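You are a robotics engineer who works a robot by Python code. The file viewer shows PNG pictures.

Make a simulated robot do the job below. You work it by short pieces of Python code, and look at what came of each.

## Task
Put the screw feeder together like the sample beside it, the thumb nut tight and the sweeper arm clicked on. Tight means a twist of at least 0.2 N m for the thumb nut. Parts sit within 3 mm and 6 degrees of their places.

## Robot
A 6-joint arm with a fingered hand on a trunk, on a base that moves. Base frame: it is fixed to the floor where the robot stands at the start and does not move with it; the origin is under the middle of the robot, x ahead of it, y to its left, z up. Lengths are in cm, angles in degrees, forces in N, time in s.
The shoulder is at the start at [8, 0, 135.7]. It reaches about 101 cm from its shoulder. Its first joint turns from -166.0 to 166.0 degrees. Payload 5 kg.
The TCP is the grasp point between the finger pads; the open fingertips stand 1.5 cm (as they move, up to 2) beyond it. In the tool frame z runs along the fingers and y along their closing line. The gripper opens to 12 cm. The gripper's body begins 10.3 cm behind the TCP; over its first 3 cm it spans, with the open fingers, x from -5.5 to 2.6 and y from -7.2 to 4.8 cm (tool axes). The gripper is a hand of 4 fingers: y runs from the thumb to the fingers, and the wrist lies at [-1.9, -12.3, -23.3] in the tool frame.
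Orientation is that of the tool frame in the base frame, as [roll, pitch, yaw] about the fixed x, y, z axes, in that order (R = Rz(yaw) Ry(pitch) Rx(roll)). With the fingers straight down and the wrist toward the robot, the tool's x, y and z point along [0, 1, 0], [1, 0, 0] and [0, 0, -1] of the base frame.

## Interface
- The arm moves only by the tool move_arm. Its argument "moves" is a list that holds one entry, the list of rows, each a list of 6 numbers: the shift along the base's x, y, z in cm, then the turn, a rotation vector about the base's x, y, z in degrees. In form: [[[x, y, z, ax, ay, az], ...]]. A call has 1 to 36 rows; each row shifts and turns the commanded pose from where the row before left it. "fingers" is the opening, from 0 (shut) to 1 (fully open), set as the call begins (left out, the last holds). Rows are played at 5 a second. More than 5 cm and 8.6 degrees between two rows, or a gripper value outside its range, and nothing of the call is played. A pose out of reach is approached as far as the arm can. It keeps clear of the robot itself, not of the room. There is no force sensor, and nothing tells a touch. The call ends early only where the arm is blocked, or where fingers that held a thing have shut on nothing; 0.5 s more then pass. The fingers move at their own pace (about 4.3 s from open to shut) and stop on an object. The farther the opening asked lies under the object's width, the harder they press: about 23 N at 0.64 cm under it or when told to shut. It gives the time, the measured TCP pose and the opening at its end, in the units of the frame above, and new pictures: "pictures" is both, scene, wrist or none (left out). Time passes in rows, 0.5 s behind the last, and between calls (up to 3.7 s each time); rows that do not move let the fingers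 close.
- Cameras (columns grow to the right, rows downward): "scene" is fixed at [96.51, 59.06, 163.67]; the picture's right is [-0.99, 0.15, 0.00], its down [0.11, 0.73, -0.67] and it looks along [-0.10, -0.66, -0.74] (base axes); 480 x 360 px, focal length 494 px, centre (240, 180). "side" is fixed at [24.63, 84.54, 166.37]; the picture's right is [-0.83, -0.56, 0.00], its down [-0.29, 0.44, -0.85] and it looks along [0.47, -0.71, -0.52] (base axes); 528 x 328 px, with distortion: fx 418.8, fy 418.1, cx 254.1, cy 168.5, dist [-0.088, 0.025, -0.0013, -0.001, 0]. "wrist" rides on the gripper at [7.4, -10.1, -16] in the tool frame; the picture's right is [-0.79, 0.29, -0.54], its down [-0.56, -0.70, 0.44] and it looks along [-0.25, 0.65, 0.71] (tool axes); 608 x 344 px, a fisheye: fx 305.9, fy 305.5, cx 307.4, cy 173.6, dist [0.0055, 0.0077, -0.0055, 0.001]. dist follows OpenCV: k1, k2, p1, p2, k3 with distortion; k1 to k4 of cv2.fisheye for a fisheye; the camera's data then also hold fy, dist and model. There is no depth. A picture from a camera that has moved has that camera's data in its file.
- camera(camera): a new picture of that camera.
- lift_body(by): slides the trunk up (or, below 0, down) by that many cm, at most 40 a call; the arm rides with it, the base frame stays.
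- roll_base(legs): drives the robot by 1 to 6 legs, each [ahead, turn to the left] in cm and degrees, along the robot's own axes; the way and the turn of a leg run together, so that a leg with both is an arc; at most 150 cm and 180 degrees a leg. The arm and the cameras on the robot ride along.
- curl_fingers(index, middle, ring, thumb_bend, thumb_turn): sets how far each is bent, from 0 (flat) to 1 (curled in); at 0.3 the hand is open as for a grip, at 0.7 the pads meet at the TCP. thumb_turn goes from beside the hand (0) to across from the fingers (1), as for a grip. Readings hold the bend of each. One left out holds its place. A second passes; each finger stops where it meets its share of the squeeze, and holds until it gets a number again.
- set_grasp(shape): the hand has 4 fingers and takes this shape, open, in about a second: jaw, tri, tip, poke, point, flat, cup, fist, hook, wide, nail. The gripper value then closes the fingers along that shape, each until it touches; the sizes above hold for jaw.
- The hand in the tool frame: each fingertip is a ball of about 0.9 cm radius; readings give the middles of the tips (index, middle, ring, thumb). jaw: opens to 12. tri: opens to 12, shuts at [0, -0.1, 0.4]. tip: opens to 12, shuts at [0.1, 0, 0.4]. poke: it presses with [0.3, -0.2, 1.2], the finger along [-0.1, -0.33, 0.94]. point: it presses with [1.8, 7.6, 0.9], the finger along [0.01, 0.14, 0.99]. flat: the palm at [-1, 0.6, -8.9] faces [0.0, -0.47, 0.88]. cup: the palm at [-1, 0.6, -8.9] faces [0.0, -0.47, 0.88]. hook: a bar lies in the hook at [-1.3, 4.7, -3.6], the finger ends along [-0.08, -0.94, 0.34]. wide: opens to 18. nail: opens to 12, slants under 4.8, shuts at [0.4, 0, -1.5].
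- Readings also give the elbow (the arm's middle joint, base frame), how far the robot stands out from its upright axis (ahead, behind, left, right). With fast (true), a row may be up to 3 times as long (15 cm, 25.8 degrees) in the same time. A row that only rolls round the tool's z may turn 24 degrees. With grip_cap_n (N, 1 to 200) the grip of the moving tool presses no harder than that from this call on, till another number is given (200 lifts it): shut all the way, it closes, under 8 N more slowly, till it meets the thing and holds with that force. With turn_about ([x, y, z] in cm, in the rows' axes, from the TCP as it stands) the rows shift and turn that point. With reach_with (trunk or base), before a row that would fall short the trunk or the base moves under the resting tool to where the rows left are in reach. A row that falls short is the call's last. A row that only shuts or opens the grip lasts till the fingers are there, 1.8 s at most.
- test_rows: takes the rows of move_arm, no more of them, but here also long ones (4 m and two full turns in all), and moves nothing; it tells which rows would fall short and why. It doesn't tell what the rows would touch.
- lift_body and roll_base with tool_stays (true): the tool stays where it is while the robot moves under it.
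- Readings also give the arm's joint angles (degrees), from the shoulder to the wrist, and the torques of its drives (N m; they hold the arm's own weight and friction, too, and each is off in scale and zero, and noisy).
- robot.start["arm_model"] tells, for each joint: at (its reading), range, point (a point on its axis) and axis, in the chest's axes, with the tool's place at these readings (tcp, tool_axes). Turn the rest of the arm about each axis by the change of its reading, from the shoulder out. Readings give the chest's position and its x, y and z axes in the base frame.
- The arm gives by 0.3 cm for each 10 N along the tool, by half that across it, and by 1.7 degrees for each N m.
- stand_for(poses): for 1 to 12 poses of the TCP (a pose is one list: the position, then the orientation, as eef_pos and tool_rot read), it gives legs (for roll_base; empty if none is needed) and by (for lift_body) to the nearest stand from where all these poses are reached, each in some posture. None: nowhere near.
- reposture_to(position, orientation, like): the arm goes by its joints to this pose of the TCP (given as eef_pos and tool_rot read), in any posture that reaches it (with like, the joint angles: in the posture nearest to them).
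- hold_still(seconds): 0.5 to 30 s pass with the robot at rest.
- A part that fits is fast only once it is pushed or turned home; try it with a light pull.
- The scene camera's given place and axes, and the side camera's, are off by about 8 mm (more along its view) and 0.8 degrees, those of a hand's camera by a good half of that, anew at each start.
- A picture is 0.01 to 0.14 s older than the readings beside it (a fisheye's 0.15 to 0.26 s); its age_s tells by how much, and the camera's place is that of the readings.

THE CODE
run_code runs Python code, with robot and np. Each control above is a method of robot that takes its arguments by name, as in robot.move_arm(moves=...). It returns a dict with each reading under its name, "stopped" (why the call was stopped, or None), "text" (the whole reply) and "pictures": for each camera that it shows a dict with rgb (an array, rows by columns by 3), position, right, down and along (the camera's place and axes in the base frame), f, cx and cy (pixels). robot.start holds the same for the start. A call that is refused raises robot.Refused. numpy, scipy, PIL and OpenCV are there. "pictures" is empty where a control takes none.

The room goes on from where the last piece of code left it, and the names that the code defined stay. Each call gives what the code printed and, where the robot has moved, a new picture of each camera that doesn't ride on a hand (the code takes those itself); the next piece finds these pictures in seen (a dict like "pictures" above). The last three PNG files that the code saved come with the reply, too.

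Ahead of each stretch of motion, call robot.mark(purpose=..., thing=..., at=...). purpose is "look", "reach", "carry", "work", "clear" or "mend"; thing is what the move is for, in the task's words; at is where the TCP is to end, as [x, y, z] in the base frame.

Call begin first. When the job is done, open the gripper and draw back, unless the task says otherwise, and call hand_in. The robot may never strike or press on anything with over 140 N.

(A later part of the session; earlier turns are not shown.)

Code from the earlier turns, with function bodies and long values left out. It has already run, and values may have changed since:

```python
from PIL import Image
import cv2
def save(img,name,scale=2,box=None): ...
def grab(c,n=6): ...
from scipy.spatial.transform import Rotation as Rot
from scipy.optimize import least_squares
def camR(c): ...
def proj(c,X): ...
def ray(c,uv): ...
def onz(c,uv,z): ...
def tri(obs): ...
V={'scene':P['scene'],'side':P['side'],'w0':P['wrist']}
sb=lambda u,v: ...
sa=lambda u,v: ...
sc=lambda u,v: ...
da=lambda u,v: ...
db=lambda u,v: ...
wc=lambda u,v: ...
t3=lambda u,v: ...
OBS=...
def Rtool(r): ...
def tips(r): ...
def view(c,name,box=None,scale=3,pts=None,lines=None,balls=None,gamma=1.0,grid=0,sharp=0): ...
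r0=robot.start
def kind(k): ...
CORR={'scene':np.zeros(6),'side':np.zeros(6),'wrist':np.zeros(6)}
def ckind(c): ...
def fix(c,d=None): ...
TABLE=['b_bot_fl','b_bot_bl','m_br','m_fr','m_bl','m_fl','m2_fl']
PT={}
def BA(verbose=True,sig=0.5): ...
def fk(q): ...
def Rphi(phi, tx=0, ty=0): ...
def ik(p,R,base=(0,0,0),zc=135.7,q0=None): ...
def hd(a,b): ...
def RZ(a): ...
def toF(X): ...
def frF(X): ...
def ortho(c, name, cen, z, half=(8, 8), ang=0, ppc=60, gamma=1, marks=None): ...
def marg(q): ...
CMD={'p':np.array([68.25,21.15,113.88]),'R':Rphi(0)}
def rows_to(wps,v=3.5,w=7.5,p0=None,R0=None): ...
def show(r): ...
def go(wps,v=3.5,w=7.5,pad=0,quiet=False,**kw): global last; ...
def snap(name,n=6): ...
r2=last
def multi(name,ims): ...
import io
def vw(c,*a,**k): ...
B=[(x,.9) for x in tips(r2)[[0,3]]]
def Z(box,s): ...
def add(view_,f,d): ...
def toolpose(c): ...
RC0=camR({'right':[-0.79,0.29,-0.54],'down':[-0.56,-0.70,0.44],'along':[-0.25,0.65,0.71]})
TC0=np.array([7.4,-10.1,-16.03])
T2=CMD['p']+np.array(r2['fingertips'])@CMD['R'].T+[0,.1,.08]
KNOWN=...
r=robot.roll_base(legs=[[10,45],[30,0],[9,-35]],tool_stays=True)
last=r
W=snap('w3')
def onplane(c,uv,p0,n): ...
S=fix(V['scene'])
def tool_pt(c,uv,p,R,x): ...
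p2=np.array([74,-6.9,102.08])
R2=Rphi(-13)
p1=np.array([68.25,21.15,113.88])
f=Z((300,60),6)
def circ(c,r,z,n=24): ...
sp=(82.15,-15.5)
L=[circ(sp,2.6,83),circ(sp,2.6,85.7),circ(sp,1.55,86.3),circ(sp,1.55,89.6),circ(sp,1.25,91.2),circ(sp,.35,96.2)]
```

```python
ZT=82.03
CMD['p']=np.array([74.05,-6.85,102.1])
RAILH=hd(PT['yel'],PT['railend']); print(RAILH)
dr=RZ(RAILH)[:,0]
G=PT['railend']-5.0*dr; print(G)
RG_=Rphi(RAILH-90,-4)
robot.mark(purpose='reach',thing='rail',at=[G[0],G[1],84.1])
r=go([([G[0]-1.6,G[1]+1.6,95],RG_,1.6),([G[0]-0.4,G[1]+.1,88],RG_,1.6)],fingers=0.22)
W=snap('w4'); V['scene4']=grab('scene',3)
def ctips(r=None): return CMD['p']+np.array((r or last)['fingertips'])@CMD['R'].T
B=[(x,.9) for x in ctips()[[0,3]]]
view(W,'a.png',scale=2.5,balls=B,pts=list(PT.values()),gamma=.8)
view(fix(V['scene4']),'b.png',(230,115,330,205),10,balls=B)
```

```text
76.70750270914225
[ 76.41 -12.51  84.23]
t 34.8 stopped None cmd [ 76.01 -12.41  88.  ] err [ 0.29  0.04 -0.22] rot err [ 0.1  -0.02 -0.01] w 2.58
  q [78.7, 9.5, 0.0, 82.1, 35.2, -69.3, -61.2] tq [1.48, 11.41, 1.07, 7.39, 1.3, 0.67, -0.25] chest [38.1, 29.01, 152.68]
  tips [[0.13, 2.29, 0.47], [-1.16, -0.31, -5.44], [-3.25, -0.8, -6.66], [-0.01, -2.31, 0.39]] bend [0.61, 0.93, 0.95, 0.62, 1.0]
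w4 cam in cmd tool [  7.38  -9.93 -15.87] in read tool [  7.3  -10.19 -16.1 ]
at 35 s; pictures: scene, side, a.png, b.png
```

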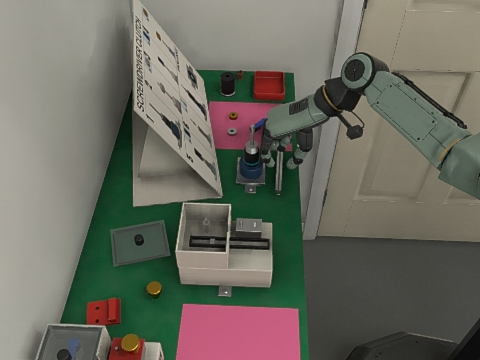

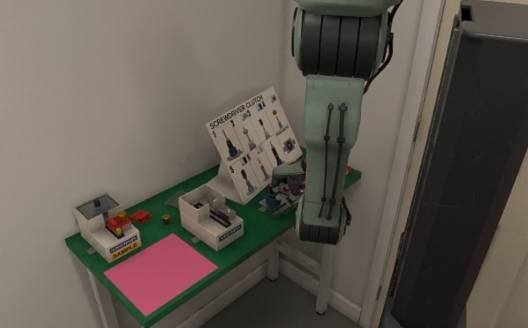

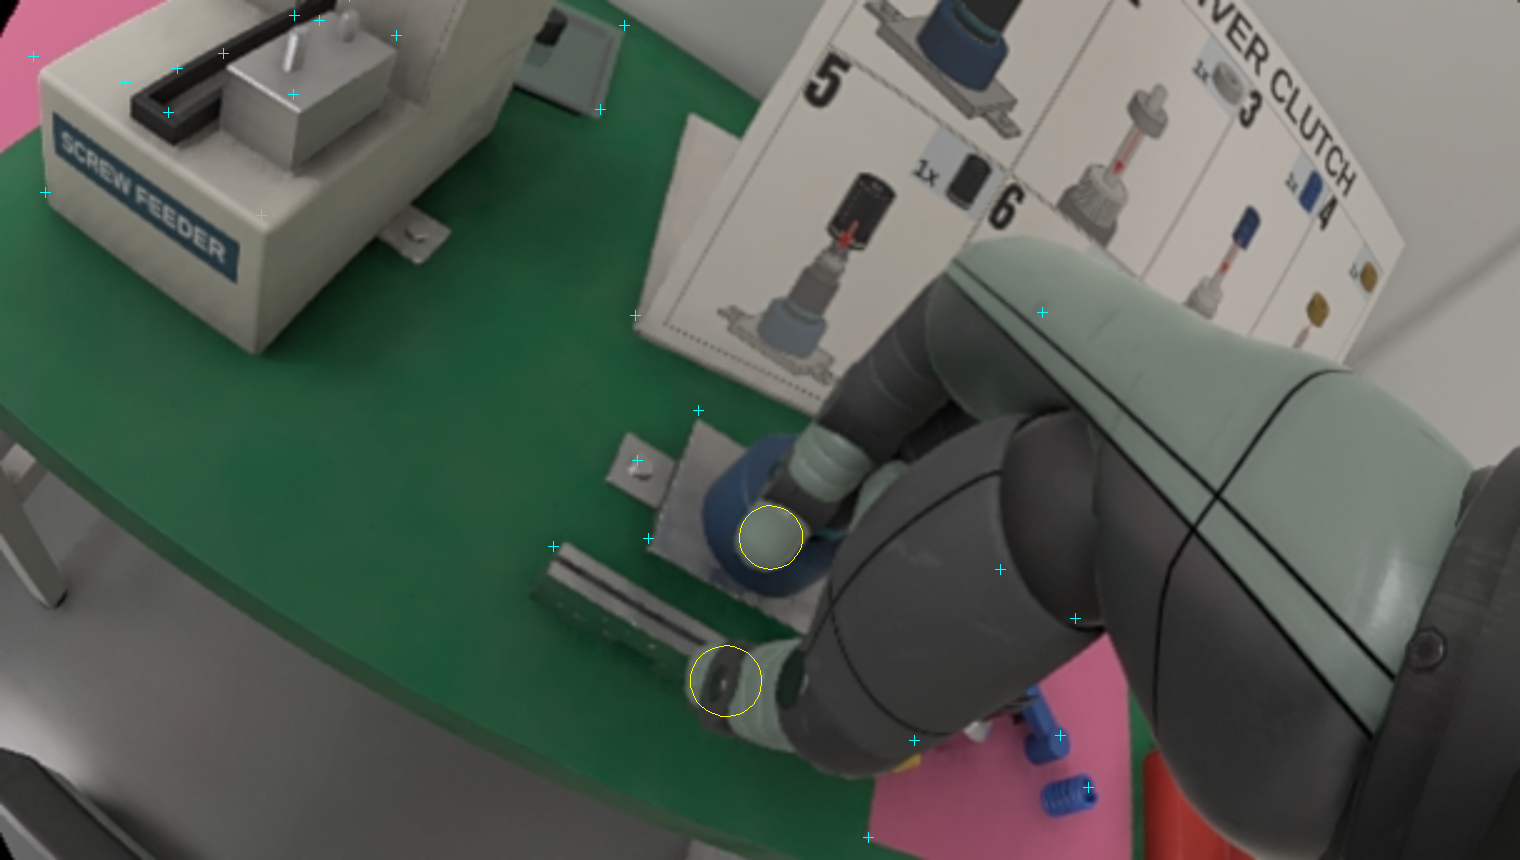

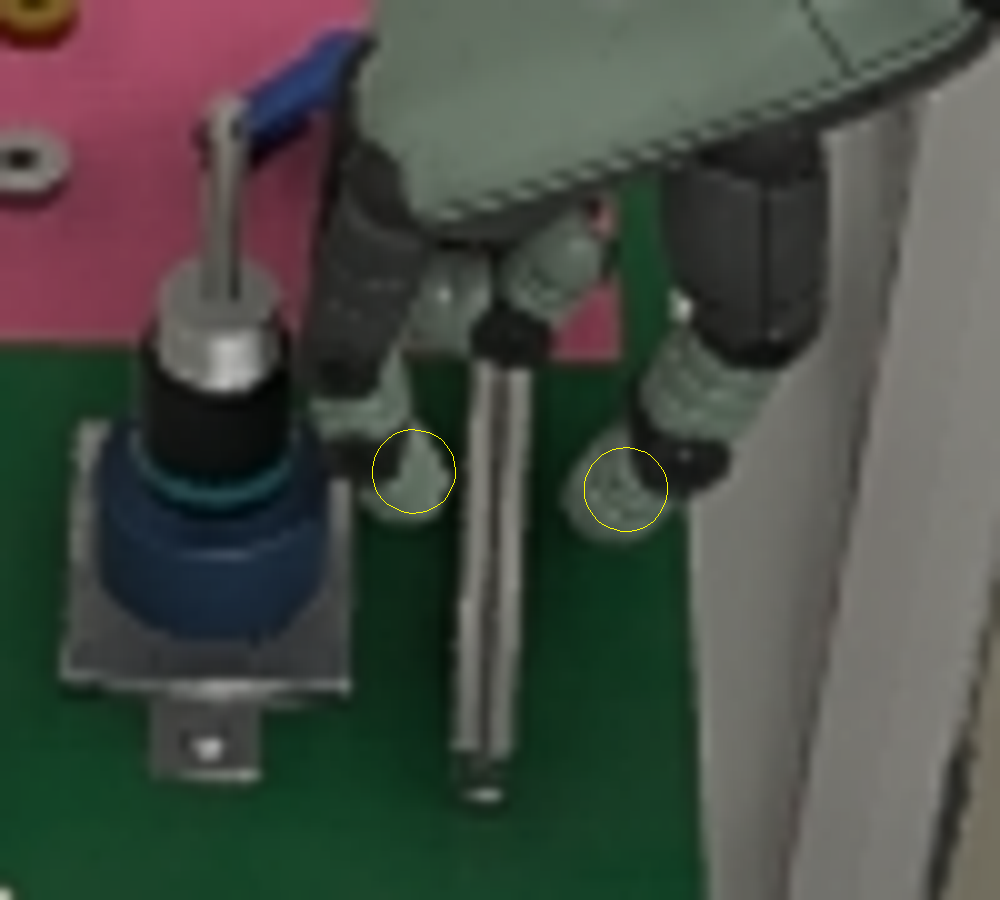

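```python
add('w4',Z((0,0),2.5),{'b_top_fl':(38,73),'b_top_fr':(262,233),'b_bot_fl':(49,206),'blk_fl':(226,67),'blk_fr':(296,110),'blk_br':(397,47),'ch_fl':(130,97),'ch_fr':(172,128),'stud':(296,28),'lid1':(601,118),'lid2':(625,31),'railend':(556,557),'ctab':(640,469),'cpl1':(698,420),'cpl2':(648,550),'hub':(1052,741),'spring':(1086,793)})
add('w2',Z((0,0),2.5),{'spring':(948,794)})
# ---- general adjustment: per-view tool poses, hand-eye, fixed cameras, points, parametric edges
TP={}   # prior tool pose of wrist views
DV={}   # fitted deltas
def setprior(k,cmd=None,r=None):
    c=V[k]; cmd=cmd or c['cmd']; r=r or c['r']; p,R=toolpose(c)
    TP[k]=(0.4*cmd[0]+0.3*p+0.3*np.array(r['eef_pos']),Rot.from_matrix([cmd[1],Rtool(r),R]).mean().as_matrix()); DV[k]=np.zeros(6)
setprior('w0',(np.array([68.25,21.15,113.85]),Rphi(0)),r0); setprior('w2'); setprior('w4')
def tpose(k,dv=None):
    dv=DV[k] if dv is None else dv
    return TP[k][0]+dv[:3],Rot.from_rotvec(np.radians(dv[3:])).as_matrix()@TP[k][1]
def cam(k,dv=None,corr=None):
    c=V[k]; corr=CORR if corr is None else corr
    if ckind(c)!='wrist': return fix(c,corr[ckind(c)])
    p,R=tpose(k,dv); o=dict(c); o['position']=p+R@TC0; o['right'],o['down'],o['along']=(R@RC0).T
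    return fix(o,corr['wrist'])
M=dict(fx=94.33,fy=6.56,fa=-10.3,zt=82.05,hu=4.5,hv=5.4,uf=-12.35,hb=6.0,hh=11.0,cu0=-11.8,cu1=3.0,cv=.95,ch=.7,bu0=-10.3,bu1=-5.5,bv0=-1.45,bv1=-4.35,bh=2.3,
       rx=76.0,ry=-14.45,ra=76.7,rl=7.0,rw=.6,rh=2.1,mu0=-17.4,mu1=3.6,mv0=9.45,mv1=33.3)
def boxE(x0,x1,y0,y1,z0,z1,which='tbv'):
    c=[(x0,y0),(x1,y0),(x1,y1),(x0,y1)]; E=[]
    for i in range(4):
        a,b=c[i],c[(i+1)%4]
        if 't' in which: E.append([a+(z1,),b+(z1,)])
        if 'b' in which: E.append([a+(z0,),b+(z0,)])
        if 'v' in which: E.append([a+(z0,),a+(z1,)])
    return E
def place(E,x,y,z,a): return np.array(E,float)@RZ(a).T+[x,y,z]
def feederE(m):
    hu,hv,uf,hb,hh=[m[k] for k in ['hu','hv','uf','hb','hh']]
    E=boxE(uf,hu,-hv,hv,0,hb,'b')+[[(uf,s*hv,0),(uf,s*hv,hb)] for s in(1,-1)]+[[(hu,s*hv,0),(hu,s*hv,hh)] for s in(1,-1)]+[[(-hu,s*hv,hb),(-hu,s*hv,hh)] for s in(1,-1)]
    E+=[[(uf,s*hv,hb),(-hu,s*hv,hb)] for s in(1,-1)]+[[(uf,-hv,hb),(uf,hv,hb)],[(hu,-hv,hh),(hu,hv,hh)]]+[[(-hu,s*hv,hh),(hu,s*hv,hh)] for s in(1,-1)]
    T=['sil']*len(E)
    e=boxE(m['cu0'],m['cu1'],-m['cv'],m['cv'],hb,hb+m['ch'],'tb'); E+=e; T+=['dark']*len(e)
    e=boxE(m['mu0'],m['mu1'],m['mv0'],m['mv1'],0,0,'b'); E+=e; T+=['sil']*4
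    return place(E,m['fx'],m['fy'],m['zt'],m['fa']),T
def railE(m):
    e=boxE(-m['rl'],m['rl'],-m['rw'],m['rw'],0,m['rh'],'t')[:3]
    return place(e,m['rx'],m['ry'],m['zt'],m['ra']),['rail']*3
GROUPS={'feeder':feederE,'rail':railE}
def occluded(c,X,m):
    o=(c['position']-[m['fx'],m['fy'],m['zt']])@RZ(m['fa']); Q=(X-[m['fx'],m['fy'],m['zt']])@RZ(m['fa']); d=o-Q
    hu,hv,hb,hh=m['hu'],m['hv'],m['hb'],m['hh']
    bx=[(m['uf'],hu,-hv,hv,0,hb),(-hu,hu,hv-.3,hv,0,hh),(-hu,hu,-hv,-hv+.3,0,hh),(hu-.3,hu,-hv,hv,0,hh),(-hu,-hu+.3,.9,hv,0,hh),(-hu,-hu+.3,-hv,-.9,0,hh),
        (m['cu0'],m['cu1'],-m['cv'],m['cv'],0,hb+m['ch']),(m['bu0']-.2,m['bu1']+.2,m['bv1']-.1,m['bv0']+.2,0,hb+m['bh']+.15)]
    occ=np.zeros(len(X),bool)
    for b in bx:
        lo=np.array(b[0::2])+.02; hi=np.array(b[1::2])-.02
        t0=(lo-Q)/d; t1=(hi-Q)/d; a=np.minimum(t0,t1).max(1); e=np.maximum(t0,t1).min(1)
        occ|=(e>np.maximum(a,0))
    return occ
def samp(img,uv):
    uv=(uv-.5).astype(np.float32); return cv2.remap(img,uv[...,0],uv[...,1],cv2.INTER_CUBIC,borderMode=cv2.BORDER_REPLICATE)
HANDPOLY=np.array([(608,175),(535,140),(415,88),(378,92),(322,160),(290,208),(270,262),(272,296),(340,320),(400,300),(470,344),(608,344)],np.float32)
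EDG={}; MASK={}
def isbg(col): 
    r,g,b=col; return (g>1.35*r and g>1.1*b) or (r>1.45*g and b>1.15*g)
def measure(k,groups,rad=3.0):
    c=cam(k); img=c['rgb'].astype(np.float32); H,Wd=img.shape[:2]; out=[]
    for g in groups:
        E,T=GROUPS[g](M)
        for i,(e,t) in enumerate(zip(E,T)):
            n=int(np.linalg.norm(np.diff(proj(c,e),axis=0))/4)
            if n<3: continue
            n=min(n,40); s=(np.arange(1,n)/n)[:,None]; X=e[0]+s*(e[1]-e[0]); uv=proj(c,X); tg=proj(c,X+.01*(e[1]-e[0]))-uv
            nn=np.c_[-tg[:,1],tg[:,0]]/np.linalg.norm(tg,axis=1)[:,None]; occ=occluded(c,X,M)
            ts=np.arange(-rad-2.5,rad+2.51,.25); pr=samp(img,uv[:,None]+ts[None,:,None]*nn[:,None])
            for j in range(len(X)):
                u,v=uv[j]
                if occ[j] or u<6 or v<6 or u>Wd-6 or v>H-6: continue
                if ckind(c)=='wrist' and cv2.pointPolygonTest(HANDPOLY,(float(u),float(v)),False)>=0: continue
                if k in MASK and cv2.pointPolygonTest(np.array(MASK[k],np.float32),(float(u),float(v)),False)>=0: continue
                Y=pr[j]@[.299,.587,.114]; gr=np.abs(np.gradient(Y)); a=10+int(np.argmax(gr[10:-10]))
                if a in(10,len(ts)-11): continue
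                c0,c1=pr[j][a-9],pr[j][a+9]; y0,y1=Y[a-7],Y[a+7]
                if abs(y0-y1)<22: continue
                if t in('sil','rail') and isbg(c0)==isbg(c1): continue
                if t=='dark' and min(y0,y1)>50: continue
                wv=gr[a-4:a+5]**2; out.append((g,i,uv[j]+nn[j]*(ts[a-4:a+5]@wv/wv.sum()),1 if y1>y0 else -1))
    EDG[k]=out; return len(out)
def rays(c,uv): return np.array([ray(c,p) for p in uv])@camR(c)
TOOLK=[]  # (view, point in the tool frame, uv, sd, wrist view whose pose holds)
f0=np.array(r0['fingertips']); f2=np.array(r2['fingertips']); f4=np.array(last['fingertips'])
TOOLK=[('scene',f0[0],(354.6,210.0),1,'w0'),('scene',f0[3],(451.3,193.5),1,'w0'),('side',f0[0],(218.5,182.0),.7,'w0'),('side',f0[3],(271.3,199.5),.7,'w0'),('w0',f0[0],(317,165),1.5,'w0'),('w0',f0[1],(338,180),1.5,'w0'),
 ('scene',f2[0],(287.8,130.0),.7,'w2'),('scene',f2[3],(320.9,131.0),.7,'w2'),('side',f2[0],(275.6,168.7),.7,'w2'),('side',f2[3],(291.7,177),.7,'w2'),('w2',f2[0],(309.5,209.2),1,'w2'),
 ('scene',f4[0],(270.5,162.9),.6,'w4'),('scene',f4[3],(291.8,164.6),.6,'w4'),('w4',f4[0],(307.2,215.7),1,'w4')]
MPRI={}; BIAS={'scene':0.,'side':0.,'wrist':0.}
def adjust(views=None,free=None,calib=True,points=True,verbose=True):
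    wv=list(TP) if views is None else views; free=list(M) if free is None else free
    keys=[k for k in OBS if len(OBS[k])>1] if points else []
    for k in keys: PT[k]=tri([(cam(c),np.array(uv)) for c,uv in OBS[k].items()])[0]
    x0=np.concatenate([CORR['scene'],CORR['side'],CORR['wrist'],list(BIAS.values())]*calib+[DV[k] for k in wv]+[[M[k] for k in free]]+[PT[k] for k in keys])
    byv={}
    for i,k in enumerate(keys):
        for c,uv in OBS[k].items(): byv.setdefault(c,[]).append((i,uv))
    ev=[k for k in EDG if EDG[k] and (calib or k in wv)]
    ER={k:rays(cam(k),[o[2] for o in EDG[k]]) for k in ev}
    def un(x):
        i=0; corr=CORR; bias=BIAS
        if calib: corr={'scene':x[:6],'side':x[6:12],'wrist':x[12:18]}; bias=dict(zip(BIAS,x[18:21])); i=21
        dv=dict(DV); dv.update({k:x[i+6*j:i+6*j+6] for j,k in enumerate(wv)}); i+=6*len(wv)
        m=dict(M); m.update(zip(free,x[i:i+len(free)])); i+=len(free)
        return corr,bias,dv,m,x[i:].reshape(-1,3)
    def f(x,rep=False):
        corr,bias,dv,m,X=un(x); C={k:cam(k,dv.get(k),corr) for k in set(byv)|set(ev)|(set(t[0] for t in TOOLK) if calib else set())}
        res=[dv[k]/[.1,.1,.1,.13,.13,.13] for k in wv]
        res+=[[(m[k]-MPRI.get(k,(M[k],1))[0])/MPRI.get(k,(M[k],1))[1] for k in free]]
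        if calib:
            res+=[x[:6]/[.6,.6,1.2,.6,.6,.6],x[6:12]/[.6,.6,1.2,.6,.6,.6],x[12:18]/[.3,.3,.5,.4,.4,.4],x[18:21]/.2]
            for c,Xt,uv,s,w in TOOLK:
                p,R=tpose(w,dv[w]); res.append((proj(C[c],p+R@Xt)[0]-uv)/s)
        for c,L in byv.items(): res.append(((proj(C[c],X[[i for i,_ in L]])-np.array([uv for _,uv in L]))/.5).ravel())
        if keys: res.append((X[[keys.index(k) for k in TABLE],2]-m['zt'])/.08)
        GE={g:GROUPS[g](m)[0] for g in GROUPS}
        for k in ev:
            e=np.array([GE[o[0]][o[1]] for o in EDG[k]])-C[k]['position']; n=np.cross(e[:,0],e[:,1]); n/=np.linalg.norm(n,axis=1)[:,None]
            d=np.sum((n@camR(C[k]))*ER[k],1)*C[k]['f']+bias[ckind(C[k])]*np.array([o[3] for o in EDG[k]])
            if rep: print(' ',k,len(d),'edge rms',round(float(np.sqrt(np.mean(d**2))),2),'med',round(float(np.median(abs(d))),2),dv.get(k))
            res.append(d/.35)
        return np.concatenate(res)
    s=least_squares(f,x0,loss='soft_l1',f_scale=1.5,max_nfev=15)
    corr,bias,dv,m,X=un(s.x); CORR.update(corr); BIAS.update(bias); DV.update(dv); M.update(m); PT.update(zip(keys,X))
    if verbose:
        f(s.x,True); print({k:round(float(M[k]),2) for k in free})
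        if calib: print(CORR,BIAS)
import time; t=time.time()
adjust(free=['zt']); print(time.time()-t)
o=np.mean([PT[k] for k in ['hA','hB','hC','hD']],0); M['fx'],M['fy']=o[:2]; print(o)
M['ra']=hd(PT['yel'],PT['railend']); M['rx'],M['ry']=(PT['railend']-7*RZ(M['ra'])[:,0])[:2]
MASK['w0']=[(300,150),(608,150),(608,344),(240,344),(310,250),(330,190)]
for it in range(2):
    for k in ['scene','side','w0','w2','w4']: measure(k,['feeder','rail'] if k!='side' else ['feeder'],3-it)
    adjust()
print(time.time()-t)
def allE(gs): return [e for g in gs for e in GROUPS[g](M)[0]]
view(cam('w4'),'a.png',(0,0,380,300),4,lines=allE(GROUPS),gamma=.8); view(cam('w2'),'b.png',(0,0,380,300),4,lines=allE(GROUPS),gamma=.8)
```

```text
{'zt': 81.85}
{'scene': array([ 0.22,  0.21, -1.02,  0.14,  0.02, -0.77]), 'side': array([ 0.43,  0.16, -0.31,  0.19,  0.45, -0.08]), 'wrist': array([ 0.43, -0.36, -0.12, -0.2 ,  0.12,  0.69])} {'scene': np.float64(1.3665809688272093e-21), 'side': np.float64(8.305742727474387e-21), 'wrist': np.float64(-3.528243217947478e-21)}
2.2757630348205566
[94.39  6.45 92.84]
  scene 117 edge rms 0.53 med 0.24 None
  side 43 edge rms 0.47 med 0.15 None
  w0 17 edge rms 0.54 med 0.11 [ 0.02 -0.16  0.09 -0.11 -0.13 -0.08]
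  w2 135 edge rms 0.47 med 0.18 [-0.    0.02 -0.13 -0.   -0.02 -0.03]
  w4 119 edge rms 0.43 med 0.18 [ 0.    0.14 -0.01  0.39  0.07  0.06]
{'fx': 94.55, 'fy': 6.62, 'fa': -10.79, 'zt': 81.98, 'hu': 4.66, 'hv': 5.61, 'uf': -12.6, 'hb': 6.03, 'hh': 11.2, 'cu0': -11.79, 'cu1': 2.8, 'cv': 0.93, 'ch': 0.57, 'bu0': -10.3, 'bu1': -5.5, 'bv0': -1.45, 'bv1': -4.35, 'bh': 2.3, 'rx': 75.95, 'ry': -14.47, 'ra': 76.19, 'rl': 7.09, 'rw': 0.76, 'rh': 1.83, 'mu0': -17.4, 'mu1': 3.6, 'mv0': 9.45, 'mv1': 33.3}
{'scene': array([ 0.19, -0.55, -1.3 , -0.36,  0.01, -0.54]), 'side': array([ 0.76, -0.28, -0.52, -0.01,  0.29,  0.36]), 'wrist': array([ 0.57, -0.26, -0.22,  0.06, -0.16,  1.12])} {'scene': np.float64(-0.8680611392015795), 'side': np.float64(-0.6650053328722847), 'wrist': np.float64(-1.377320112298806)}
  scene 115 edge rms 0.38 med 0.13 None
  side 43 edge rms 0.64 med 0.18 None
  w0 21 edge rms 0.6 med 0.09 [ 0.01 -0.11  0.07 -0.09 -0.11 -0.07]
  w2 143 edge rms 0.52 med 0.13 [ 0.   -0.01 -0.11  0.01  0.04 -0.02]
  w4 102 edge rms 0.19 med 0.09 [-0.    0.16  0.01  0.23  0.02  0.03]
{'fx': 94.53, 'fy': 6.57, 'fa': -10.73, 'zt': 81.97, 'hu': 4.55, 'hv': 5.53, 'uf': -12.54, 'hb': 5.89, 'hh': 11.03, 'cu0': -11.78, 'cu1': 2.81, 'cv': 0.96, 'ch': 0.76, 'bu0': -10.3, 'bu1': -5.5, 'bv0': -1.45, 'bv1': -4.35, 'bh': 2.3, 'rx': 75.89, 'ry': -14.49, 'ra': 76.34, 'rl': 7.06, 'rw': 0.68, 'rh': 1.99, 'mu0': -17.4, 'mu1': 3.6, 'mv0': 9.4, 'mv1': 33.3}
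{'scene': array([ 0.02, -0.24, -1.29, -0.18,  0.13, -0.66]), 'side': array([ 0.66, -0.2 , -0.31,  0.02,  0.33,  0.19]), 'wrist': array([ 0.59, -0.31, -0.14, -0.07, -0.19,  0.98])} {'scene': np.float64(-0.2658278603566803), 'side': np.float64(-0.3966014043427244), 'wrist': np.float64(-0.5589363532563343)}
9.829923629760742
at 35 s; pictures: a.png, b.png
```

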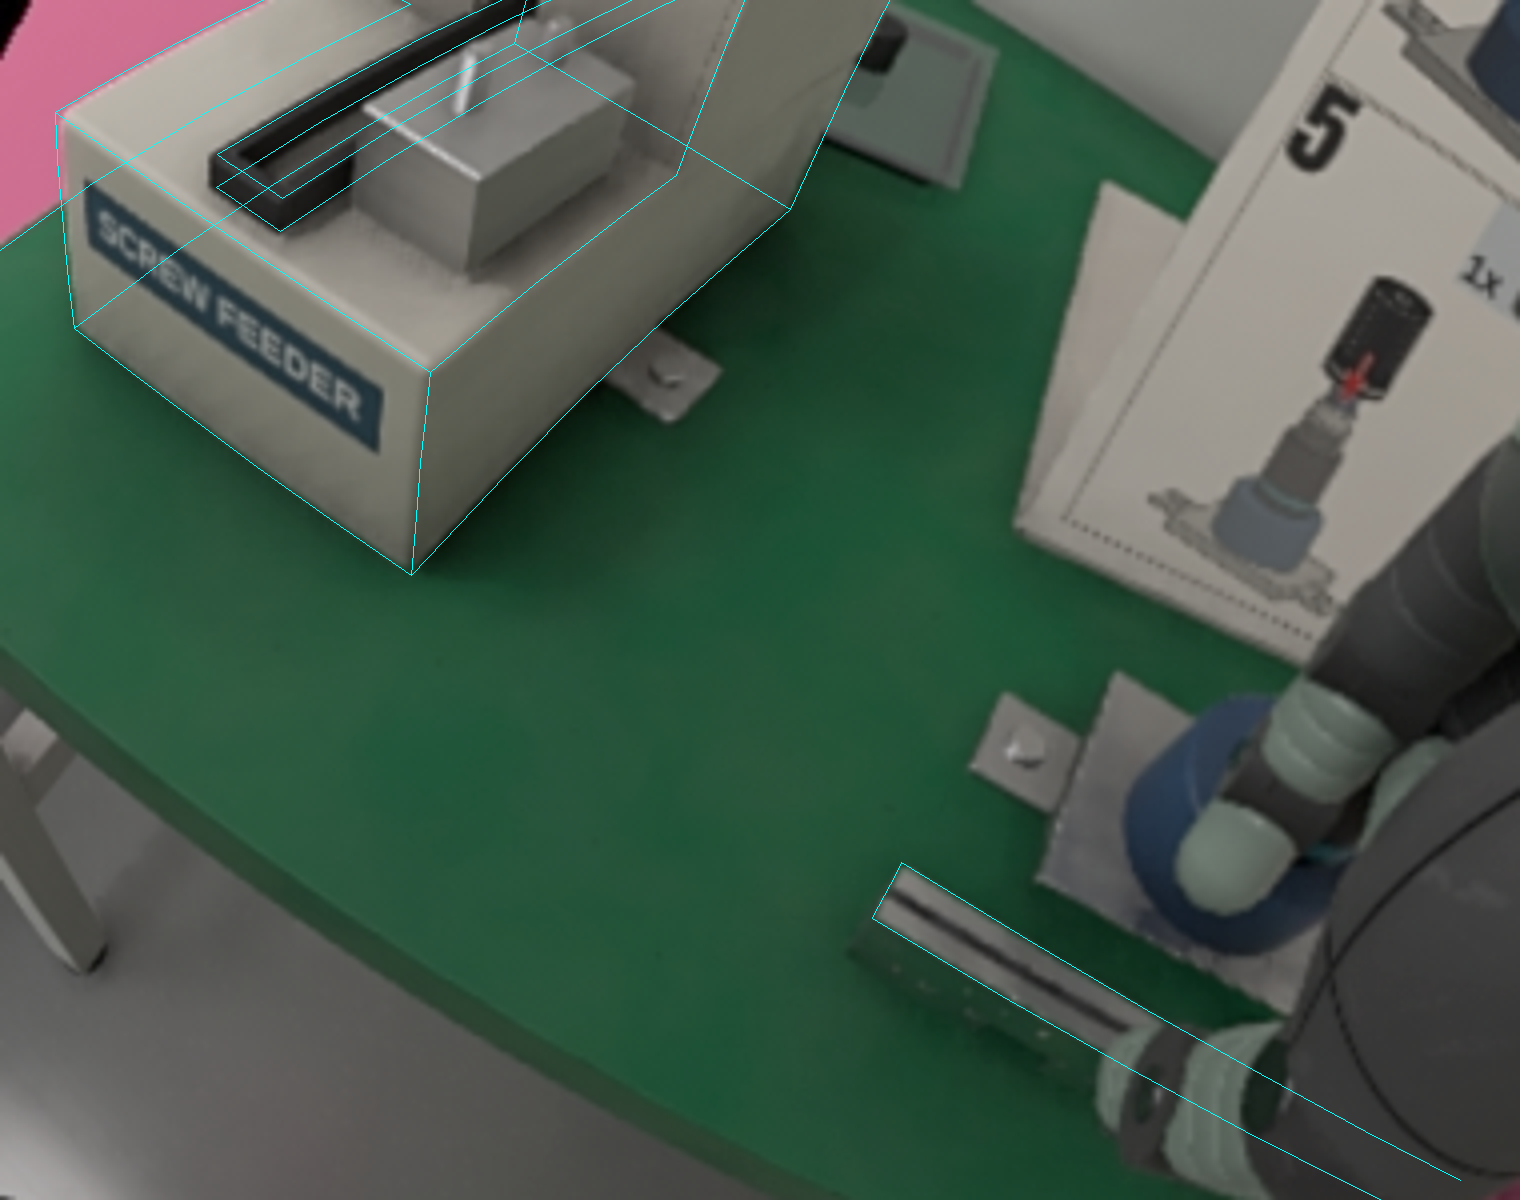

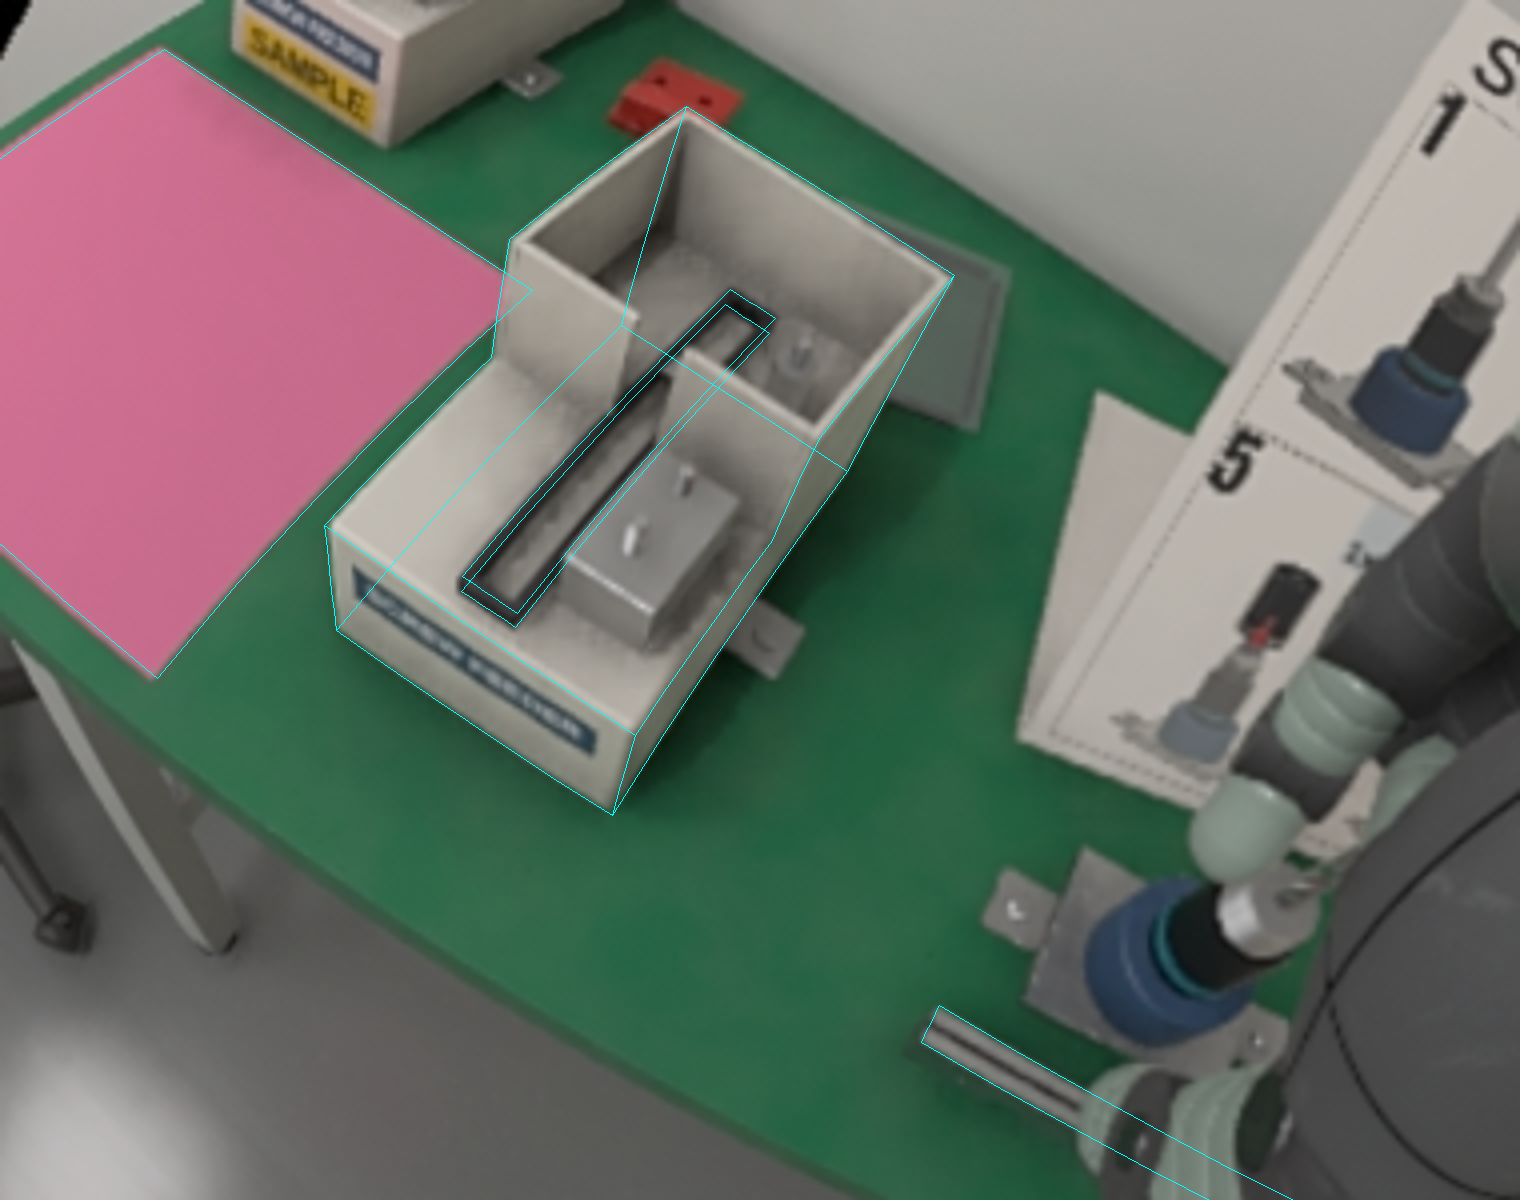

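```python
import inspect
M['ma']=-10.4
_fe=feederE
def feederE(m):
    E,T=_fe(m); return E[:-4],T[:-4]
def matE(m): return place(boxE(m['mu0'],m['mu1'],m['mv0'],m['mv1'],0,0,'b'),90,28,m['zt']+.03,m['ma']),['any']*4
GROUPS={'feeder':feederE,'rail':railE,'mat':matE}
q=np.array([(PT[k]-[90,28,0])@RZ(M['ma']) for k in ['m_fr','m_br','m_bl','m_fl']]); print(q)
M.update(mu0=q[[0,3],0].mean(),mu1=q[[1,2],0].mean(),mv0=q[[0,1],1].mean(),mv1=q[[2,3],1].mean())
_measure=measure
def measure(k,groups,rad=3.0):
    n=_measure(k,groups,rad); EDG[k]=[(a,b,c,0) for a,b,c,d in EDG[k]]; return n
def prune(k,th=.8):
    c=cam(k); GE={g:GROUPS[g](M)[0] for g in GROUPS}; o=[]
    for e in EDG[k]:
        a=GE[e[0]][e[1]]-c['position']; n=np.cross(a[0],a[1]); n/=np.linalg.norm(n)
        if abs(n@ray(c,e[2]))*c['f']<th: o.append(e)
    EDG[k]=o
FREE=[k for k in M if k[0]!='b']
M.update(hu=4.5,hv=5.45,uf=-12.45,cv=1.0,rw=.62)
for it in range(3):
    for k in ['scene','side','w0','w2','w4']:
        measure(k,['feeder','rail','mat'] if k!='side' else ['feeder','mat'],2)
        if it==2: prune(k)
    adjust(free=FREE,verbose=it==2)
def toF(X): return (np.array(X)-[M['fx'],M['fy'],M['zt']])@RZ(M['fa'])
def frF(X): return np.array(X,float)@RZ(M['fa']).T+[M['fx'],M['fy'],M['zt']]
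for k in ['stud','dowel','post','blk_fl','blk_fr','blk_br','ch_fl','ch_fr','ch_br','slot_l','slot_r']: print(k,toF(PT[k]))
print(PT['yel'],PT['railend'],tpose('w4')[0]-CMD['p'])
view(cam('w4'),'a.png',(0,0,380,300),4,lines=allE(GROUPS),gamma=.8); view(cam('w4'),'b.png',(340,260,470,344),9,gamma=.7)
```

```text
[[ -9.15 -10.68  81.97]
 [ 11.93 -10.83  81.96]
 [ 11.96  13.23  82.  ]
 [ -8.98  13.17  81.99]]
  scene 163 edge rms 0.2 med 0.14 None
  side 101 edge rms 0.1 med 0.06 None
  w0 119 edge rms 0.14 med 0.1 [ 0.02 -0.06  0.08 -0.07 -0.02 -0.12]
  w2 208 edge rms 0.15 med 0.08 [ 0.   -0.05 -0.14 -0.01  0.03  0.02]
  w4 122 edge rms 0.14 med 0.08 [-0.01  0.15  0.02  0.19 -0.03  0.03]
{'fx': 94.37, 'fy': 6.57, 'fa': -10.6, 'zt': 82.02, 'hu': 4.49, 'hv': 5.44, 'uf': -12.41, 'hb': 5.87, 'hh': 10.97, 'cu0': -11.82, 'cu1': 2.87, 'cv': 1.0, 'ch': 0.84, 'rx': 75.86, 'ry': -14.51, 'ra': 76.57, 'rl': 7.02, 'rw': 0.62, 'rh': 2.01, 'mu0': -9.25, 'mu1': 11.77, 'mv0': -10.81, 'mv1': 13.25, 'ma': -10.72}
{'scene': array([ 0.24, -0.02, -0.87, -0.05,  0.05, -0.84]), 'side': array([ 0.47, -0.08, -0.14,  0.05,  0.42,  0.02]), 'wrist': array([ 0.58, -0.33, -0.18, -0.1 , -0.19,  0.84])} {'scene': np.float64(-2.807516493319111e-20), 'side': np.float64(5.492839645385418e-21), 'wrist': np.float64(-1.013836539572839e-20)}
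stud [-9.02 -2.7   9.52]
dowel [-6.48 -2.77  9.17]
post [ 0.04 -2.89  9.35]
blk_fl [-10.35  -1.43   8.17]
blk_fr [-10.4   -4.27   8.24]
blk_br [-5.65 -4.34  8.33]
ch_fl [-11.99   0.94   6.79]
ch_fr [-11.9   -0.93   6.61]
ch_br [ 2.9  -0.92  6.69]
slot_l [-4.4   0.89 10.75]
slot_r [-4.55 -0.93 10.94]
[ 74.35 -20.85  84.58] [77.54 -7.67 83.97] [ 0.14  0.14 -0.08]
at 35 s; pictures: a.png, b.png
```

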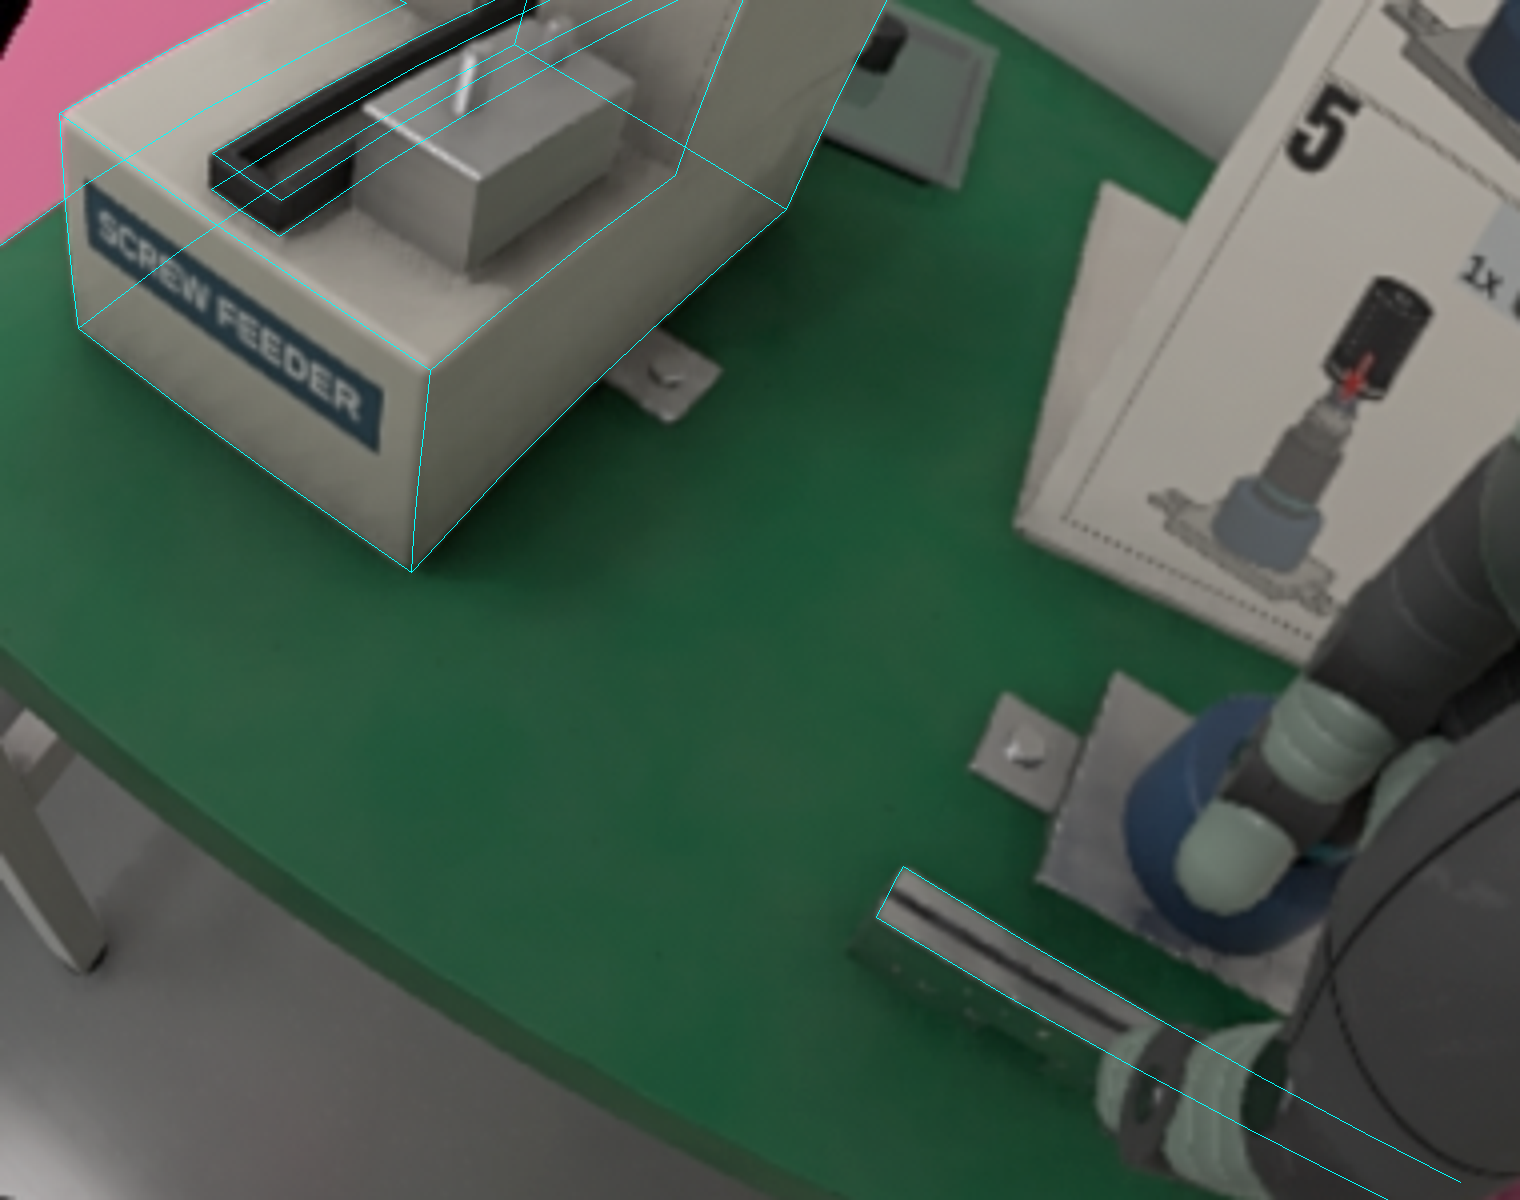

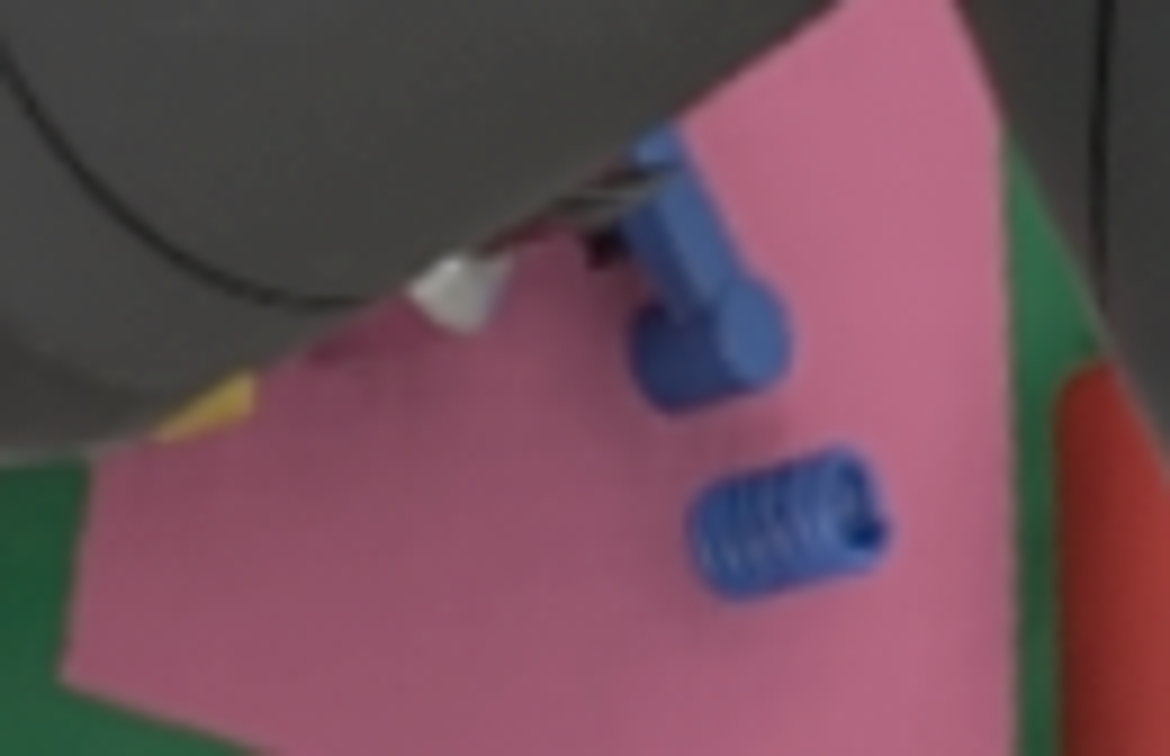

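```python
CMD['p']=CMD['p']+[.12,.12,-.06]
dr=RZ(M['ra'])[:,0]; G=np.array([M['rx'],M['ry'],84.05])+2.0*dr
RG_=Rphi(M['ra']-90,-4); G=G-0.1*RZ(M['ra']-90)[:,0]
print(G)
r=go([(G+[0,0,1.2],RG_,1.2),(G,RG_,.6)])
W=snap('w5',3); setprior('w5')
r=go([],pad=1,fingers=0)
r=go([],pad=2)
W=snap('w6'); setprior('w6')
def track(k,groups=['feeder','mat'],free=[],verbose=True):
    if k not in TP: setprior(k)
    for it,rad in enumerate([4,2.5,1.5]):
        measure(k,groups,rad)
        if it==2: prune(k)
        adjust([k],free,False,False,verbose and it==2)
    p,R=tpose(k); print('  true-cmd',p-V[k]['cmd'][0],np.degrees(Rot.from_matrix(R@V[k]['cmd'][1].T).as_rotvec()))
    return cam(k)
track('w5',['feeder','rail']); W=track('w6')
view(W,'a.png',(0,0,480,344),3,lines=allE(GROUPS),gamma=.8)
view(fix(grab('scene',2)),'b.png',(230,115,330,205),8)
```

```text
[ 76.23 -12.55  84.05]
t 36.0 stopped None cmd [ 76.23 -12.55  84.05] err [ 0.08  0.01 -0.02] rot err [ 0.1  -0.02  0.13] w 2.58
  q [78.8, 10.6, 0.0, 74.4, 36.9, -63.9, -65.6] tq [1.65, 11.66, 0.4, 7.38, 1.38, 0.58, -0.22] chest [38.09, 29.01, 152.68]
  tips [[0.13, 2.29, 0.47], [-1.16, -0.31, -5.44], [-3.25, -0.8, -6.66], [-0.01, -2.31, 0.39]] bend [0.61, 0.93, 0.95, 0.62, 1.0]
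w5 cam in cmd tool [  7.25 -10.15 -15.95] in read tool [  7.28 -10.21 -15.96]
t 37.9 stopped None cmd [ 76.23 -12.55  84.05] err [-0.01  0.11  0.09] rot err [ 0.1  -0.02  0.13] w 0.77
  q [78.8, 10.5, 0.0, 74.4, 36.9, -63.8, -65.6] tq [1.57, 13.36, 0.2, 7.51, 1.19, 0.8, -0.35] chest [38.09, 29.04, 152.68]
  tips [[0.47, 1.16, 0.51], [-1.19, -0.54, -6.44], [-3.25, -0.77, -7.29], [-0.11, -1.12, 0.24]] bend [0.67, 0.98, 1.0, 0.68, 1.0]
t 38.5 stopped None cmd [ 76.23 -12.55  84.05] err [-0.01  0.08  0.1 ] rot err [-0.02 -0.1   0.13] w 0.77
  q [78.8, 10.5, 0.0, 74.3, 36.9, -63.8, -65.7] tq [1.79, 12.72, 0.23, 7.36, 1.31, 0.9, -0.26] chest [38.09, 29.04, 152.68]
  tips [[0.47, 1.16, 0.51], [-1.08, -0.3, -6.84], [-3.38, -0.53, -7.62], [-0.11, -1.12, 0.24]] bend [0.67, 1.0, 1.0, 0.68, 1.0]
w6 cam in cmd tool [  7.23 -10.12 -16.05] in read tool [  7.18 -10.06 -15.97]
  w5 91 edge rms 0.12 med 0.07 [-0.07  0.1   0.3  -0.   -0.09  0.07]
{}
  true-cmd [-0.05  0.07  0.27] [ 0.04 -0.16  0.16]
  w6 68 edge rms 0.13 med 0.08 [-0.06  0.1  -0.19 -0.06 -0.05  0.1 ]
{}
  true-cmd [-0.07  0.09 -0.15] [-0.05 -0.13  0.18]
at 39 s; pictures: scene, side, a.png, b.png
```

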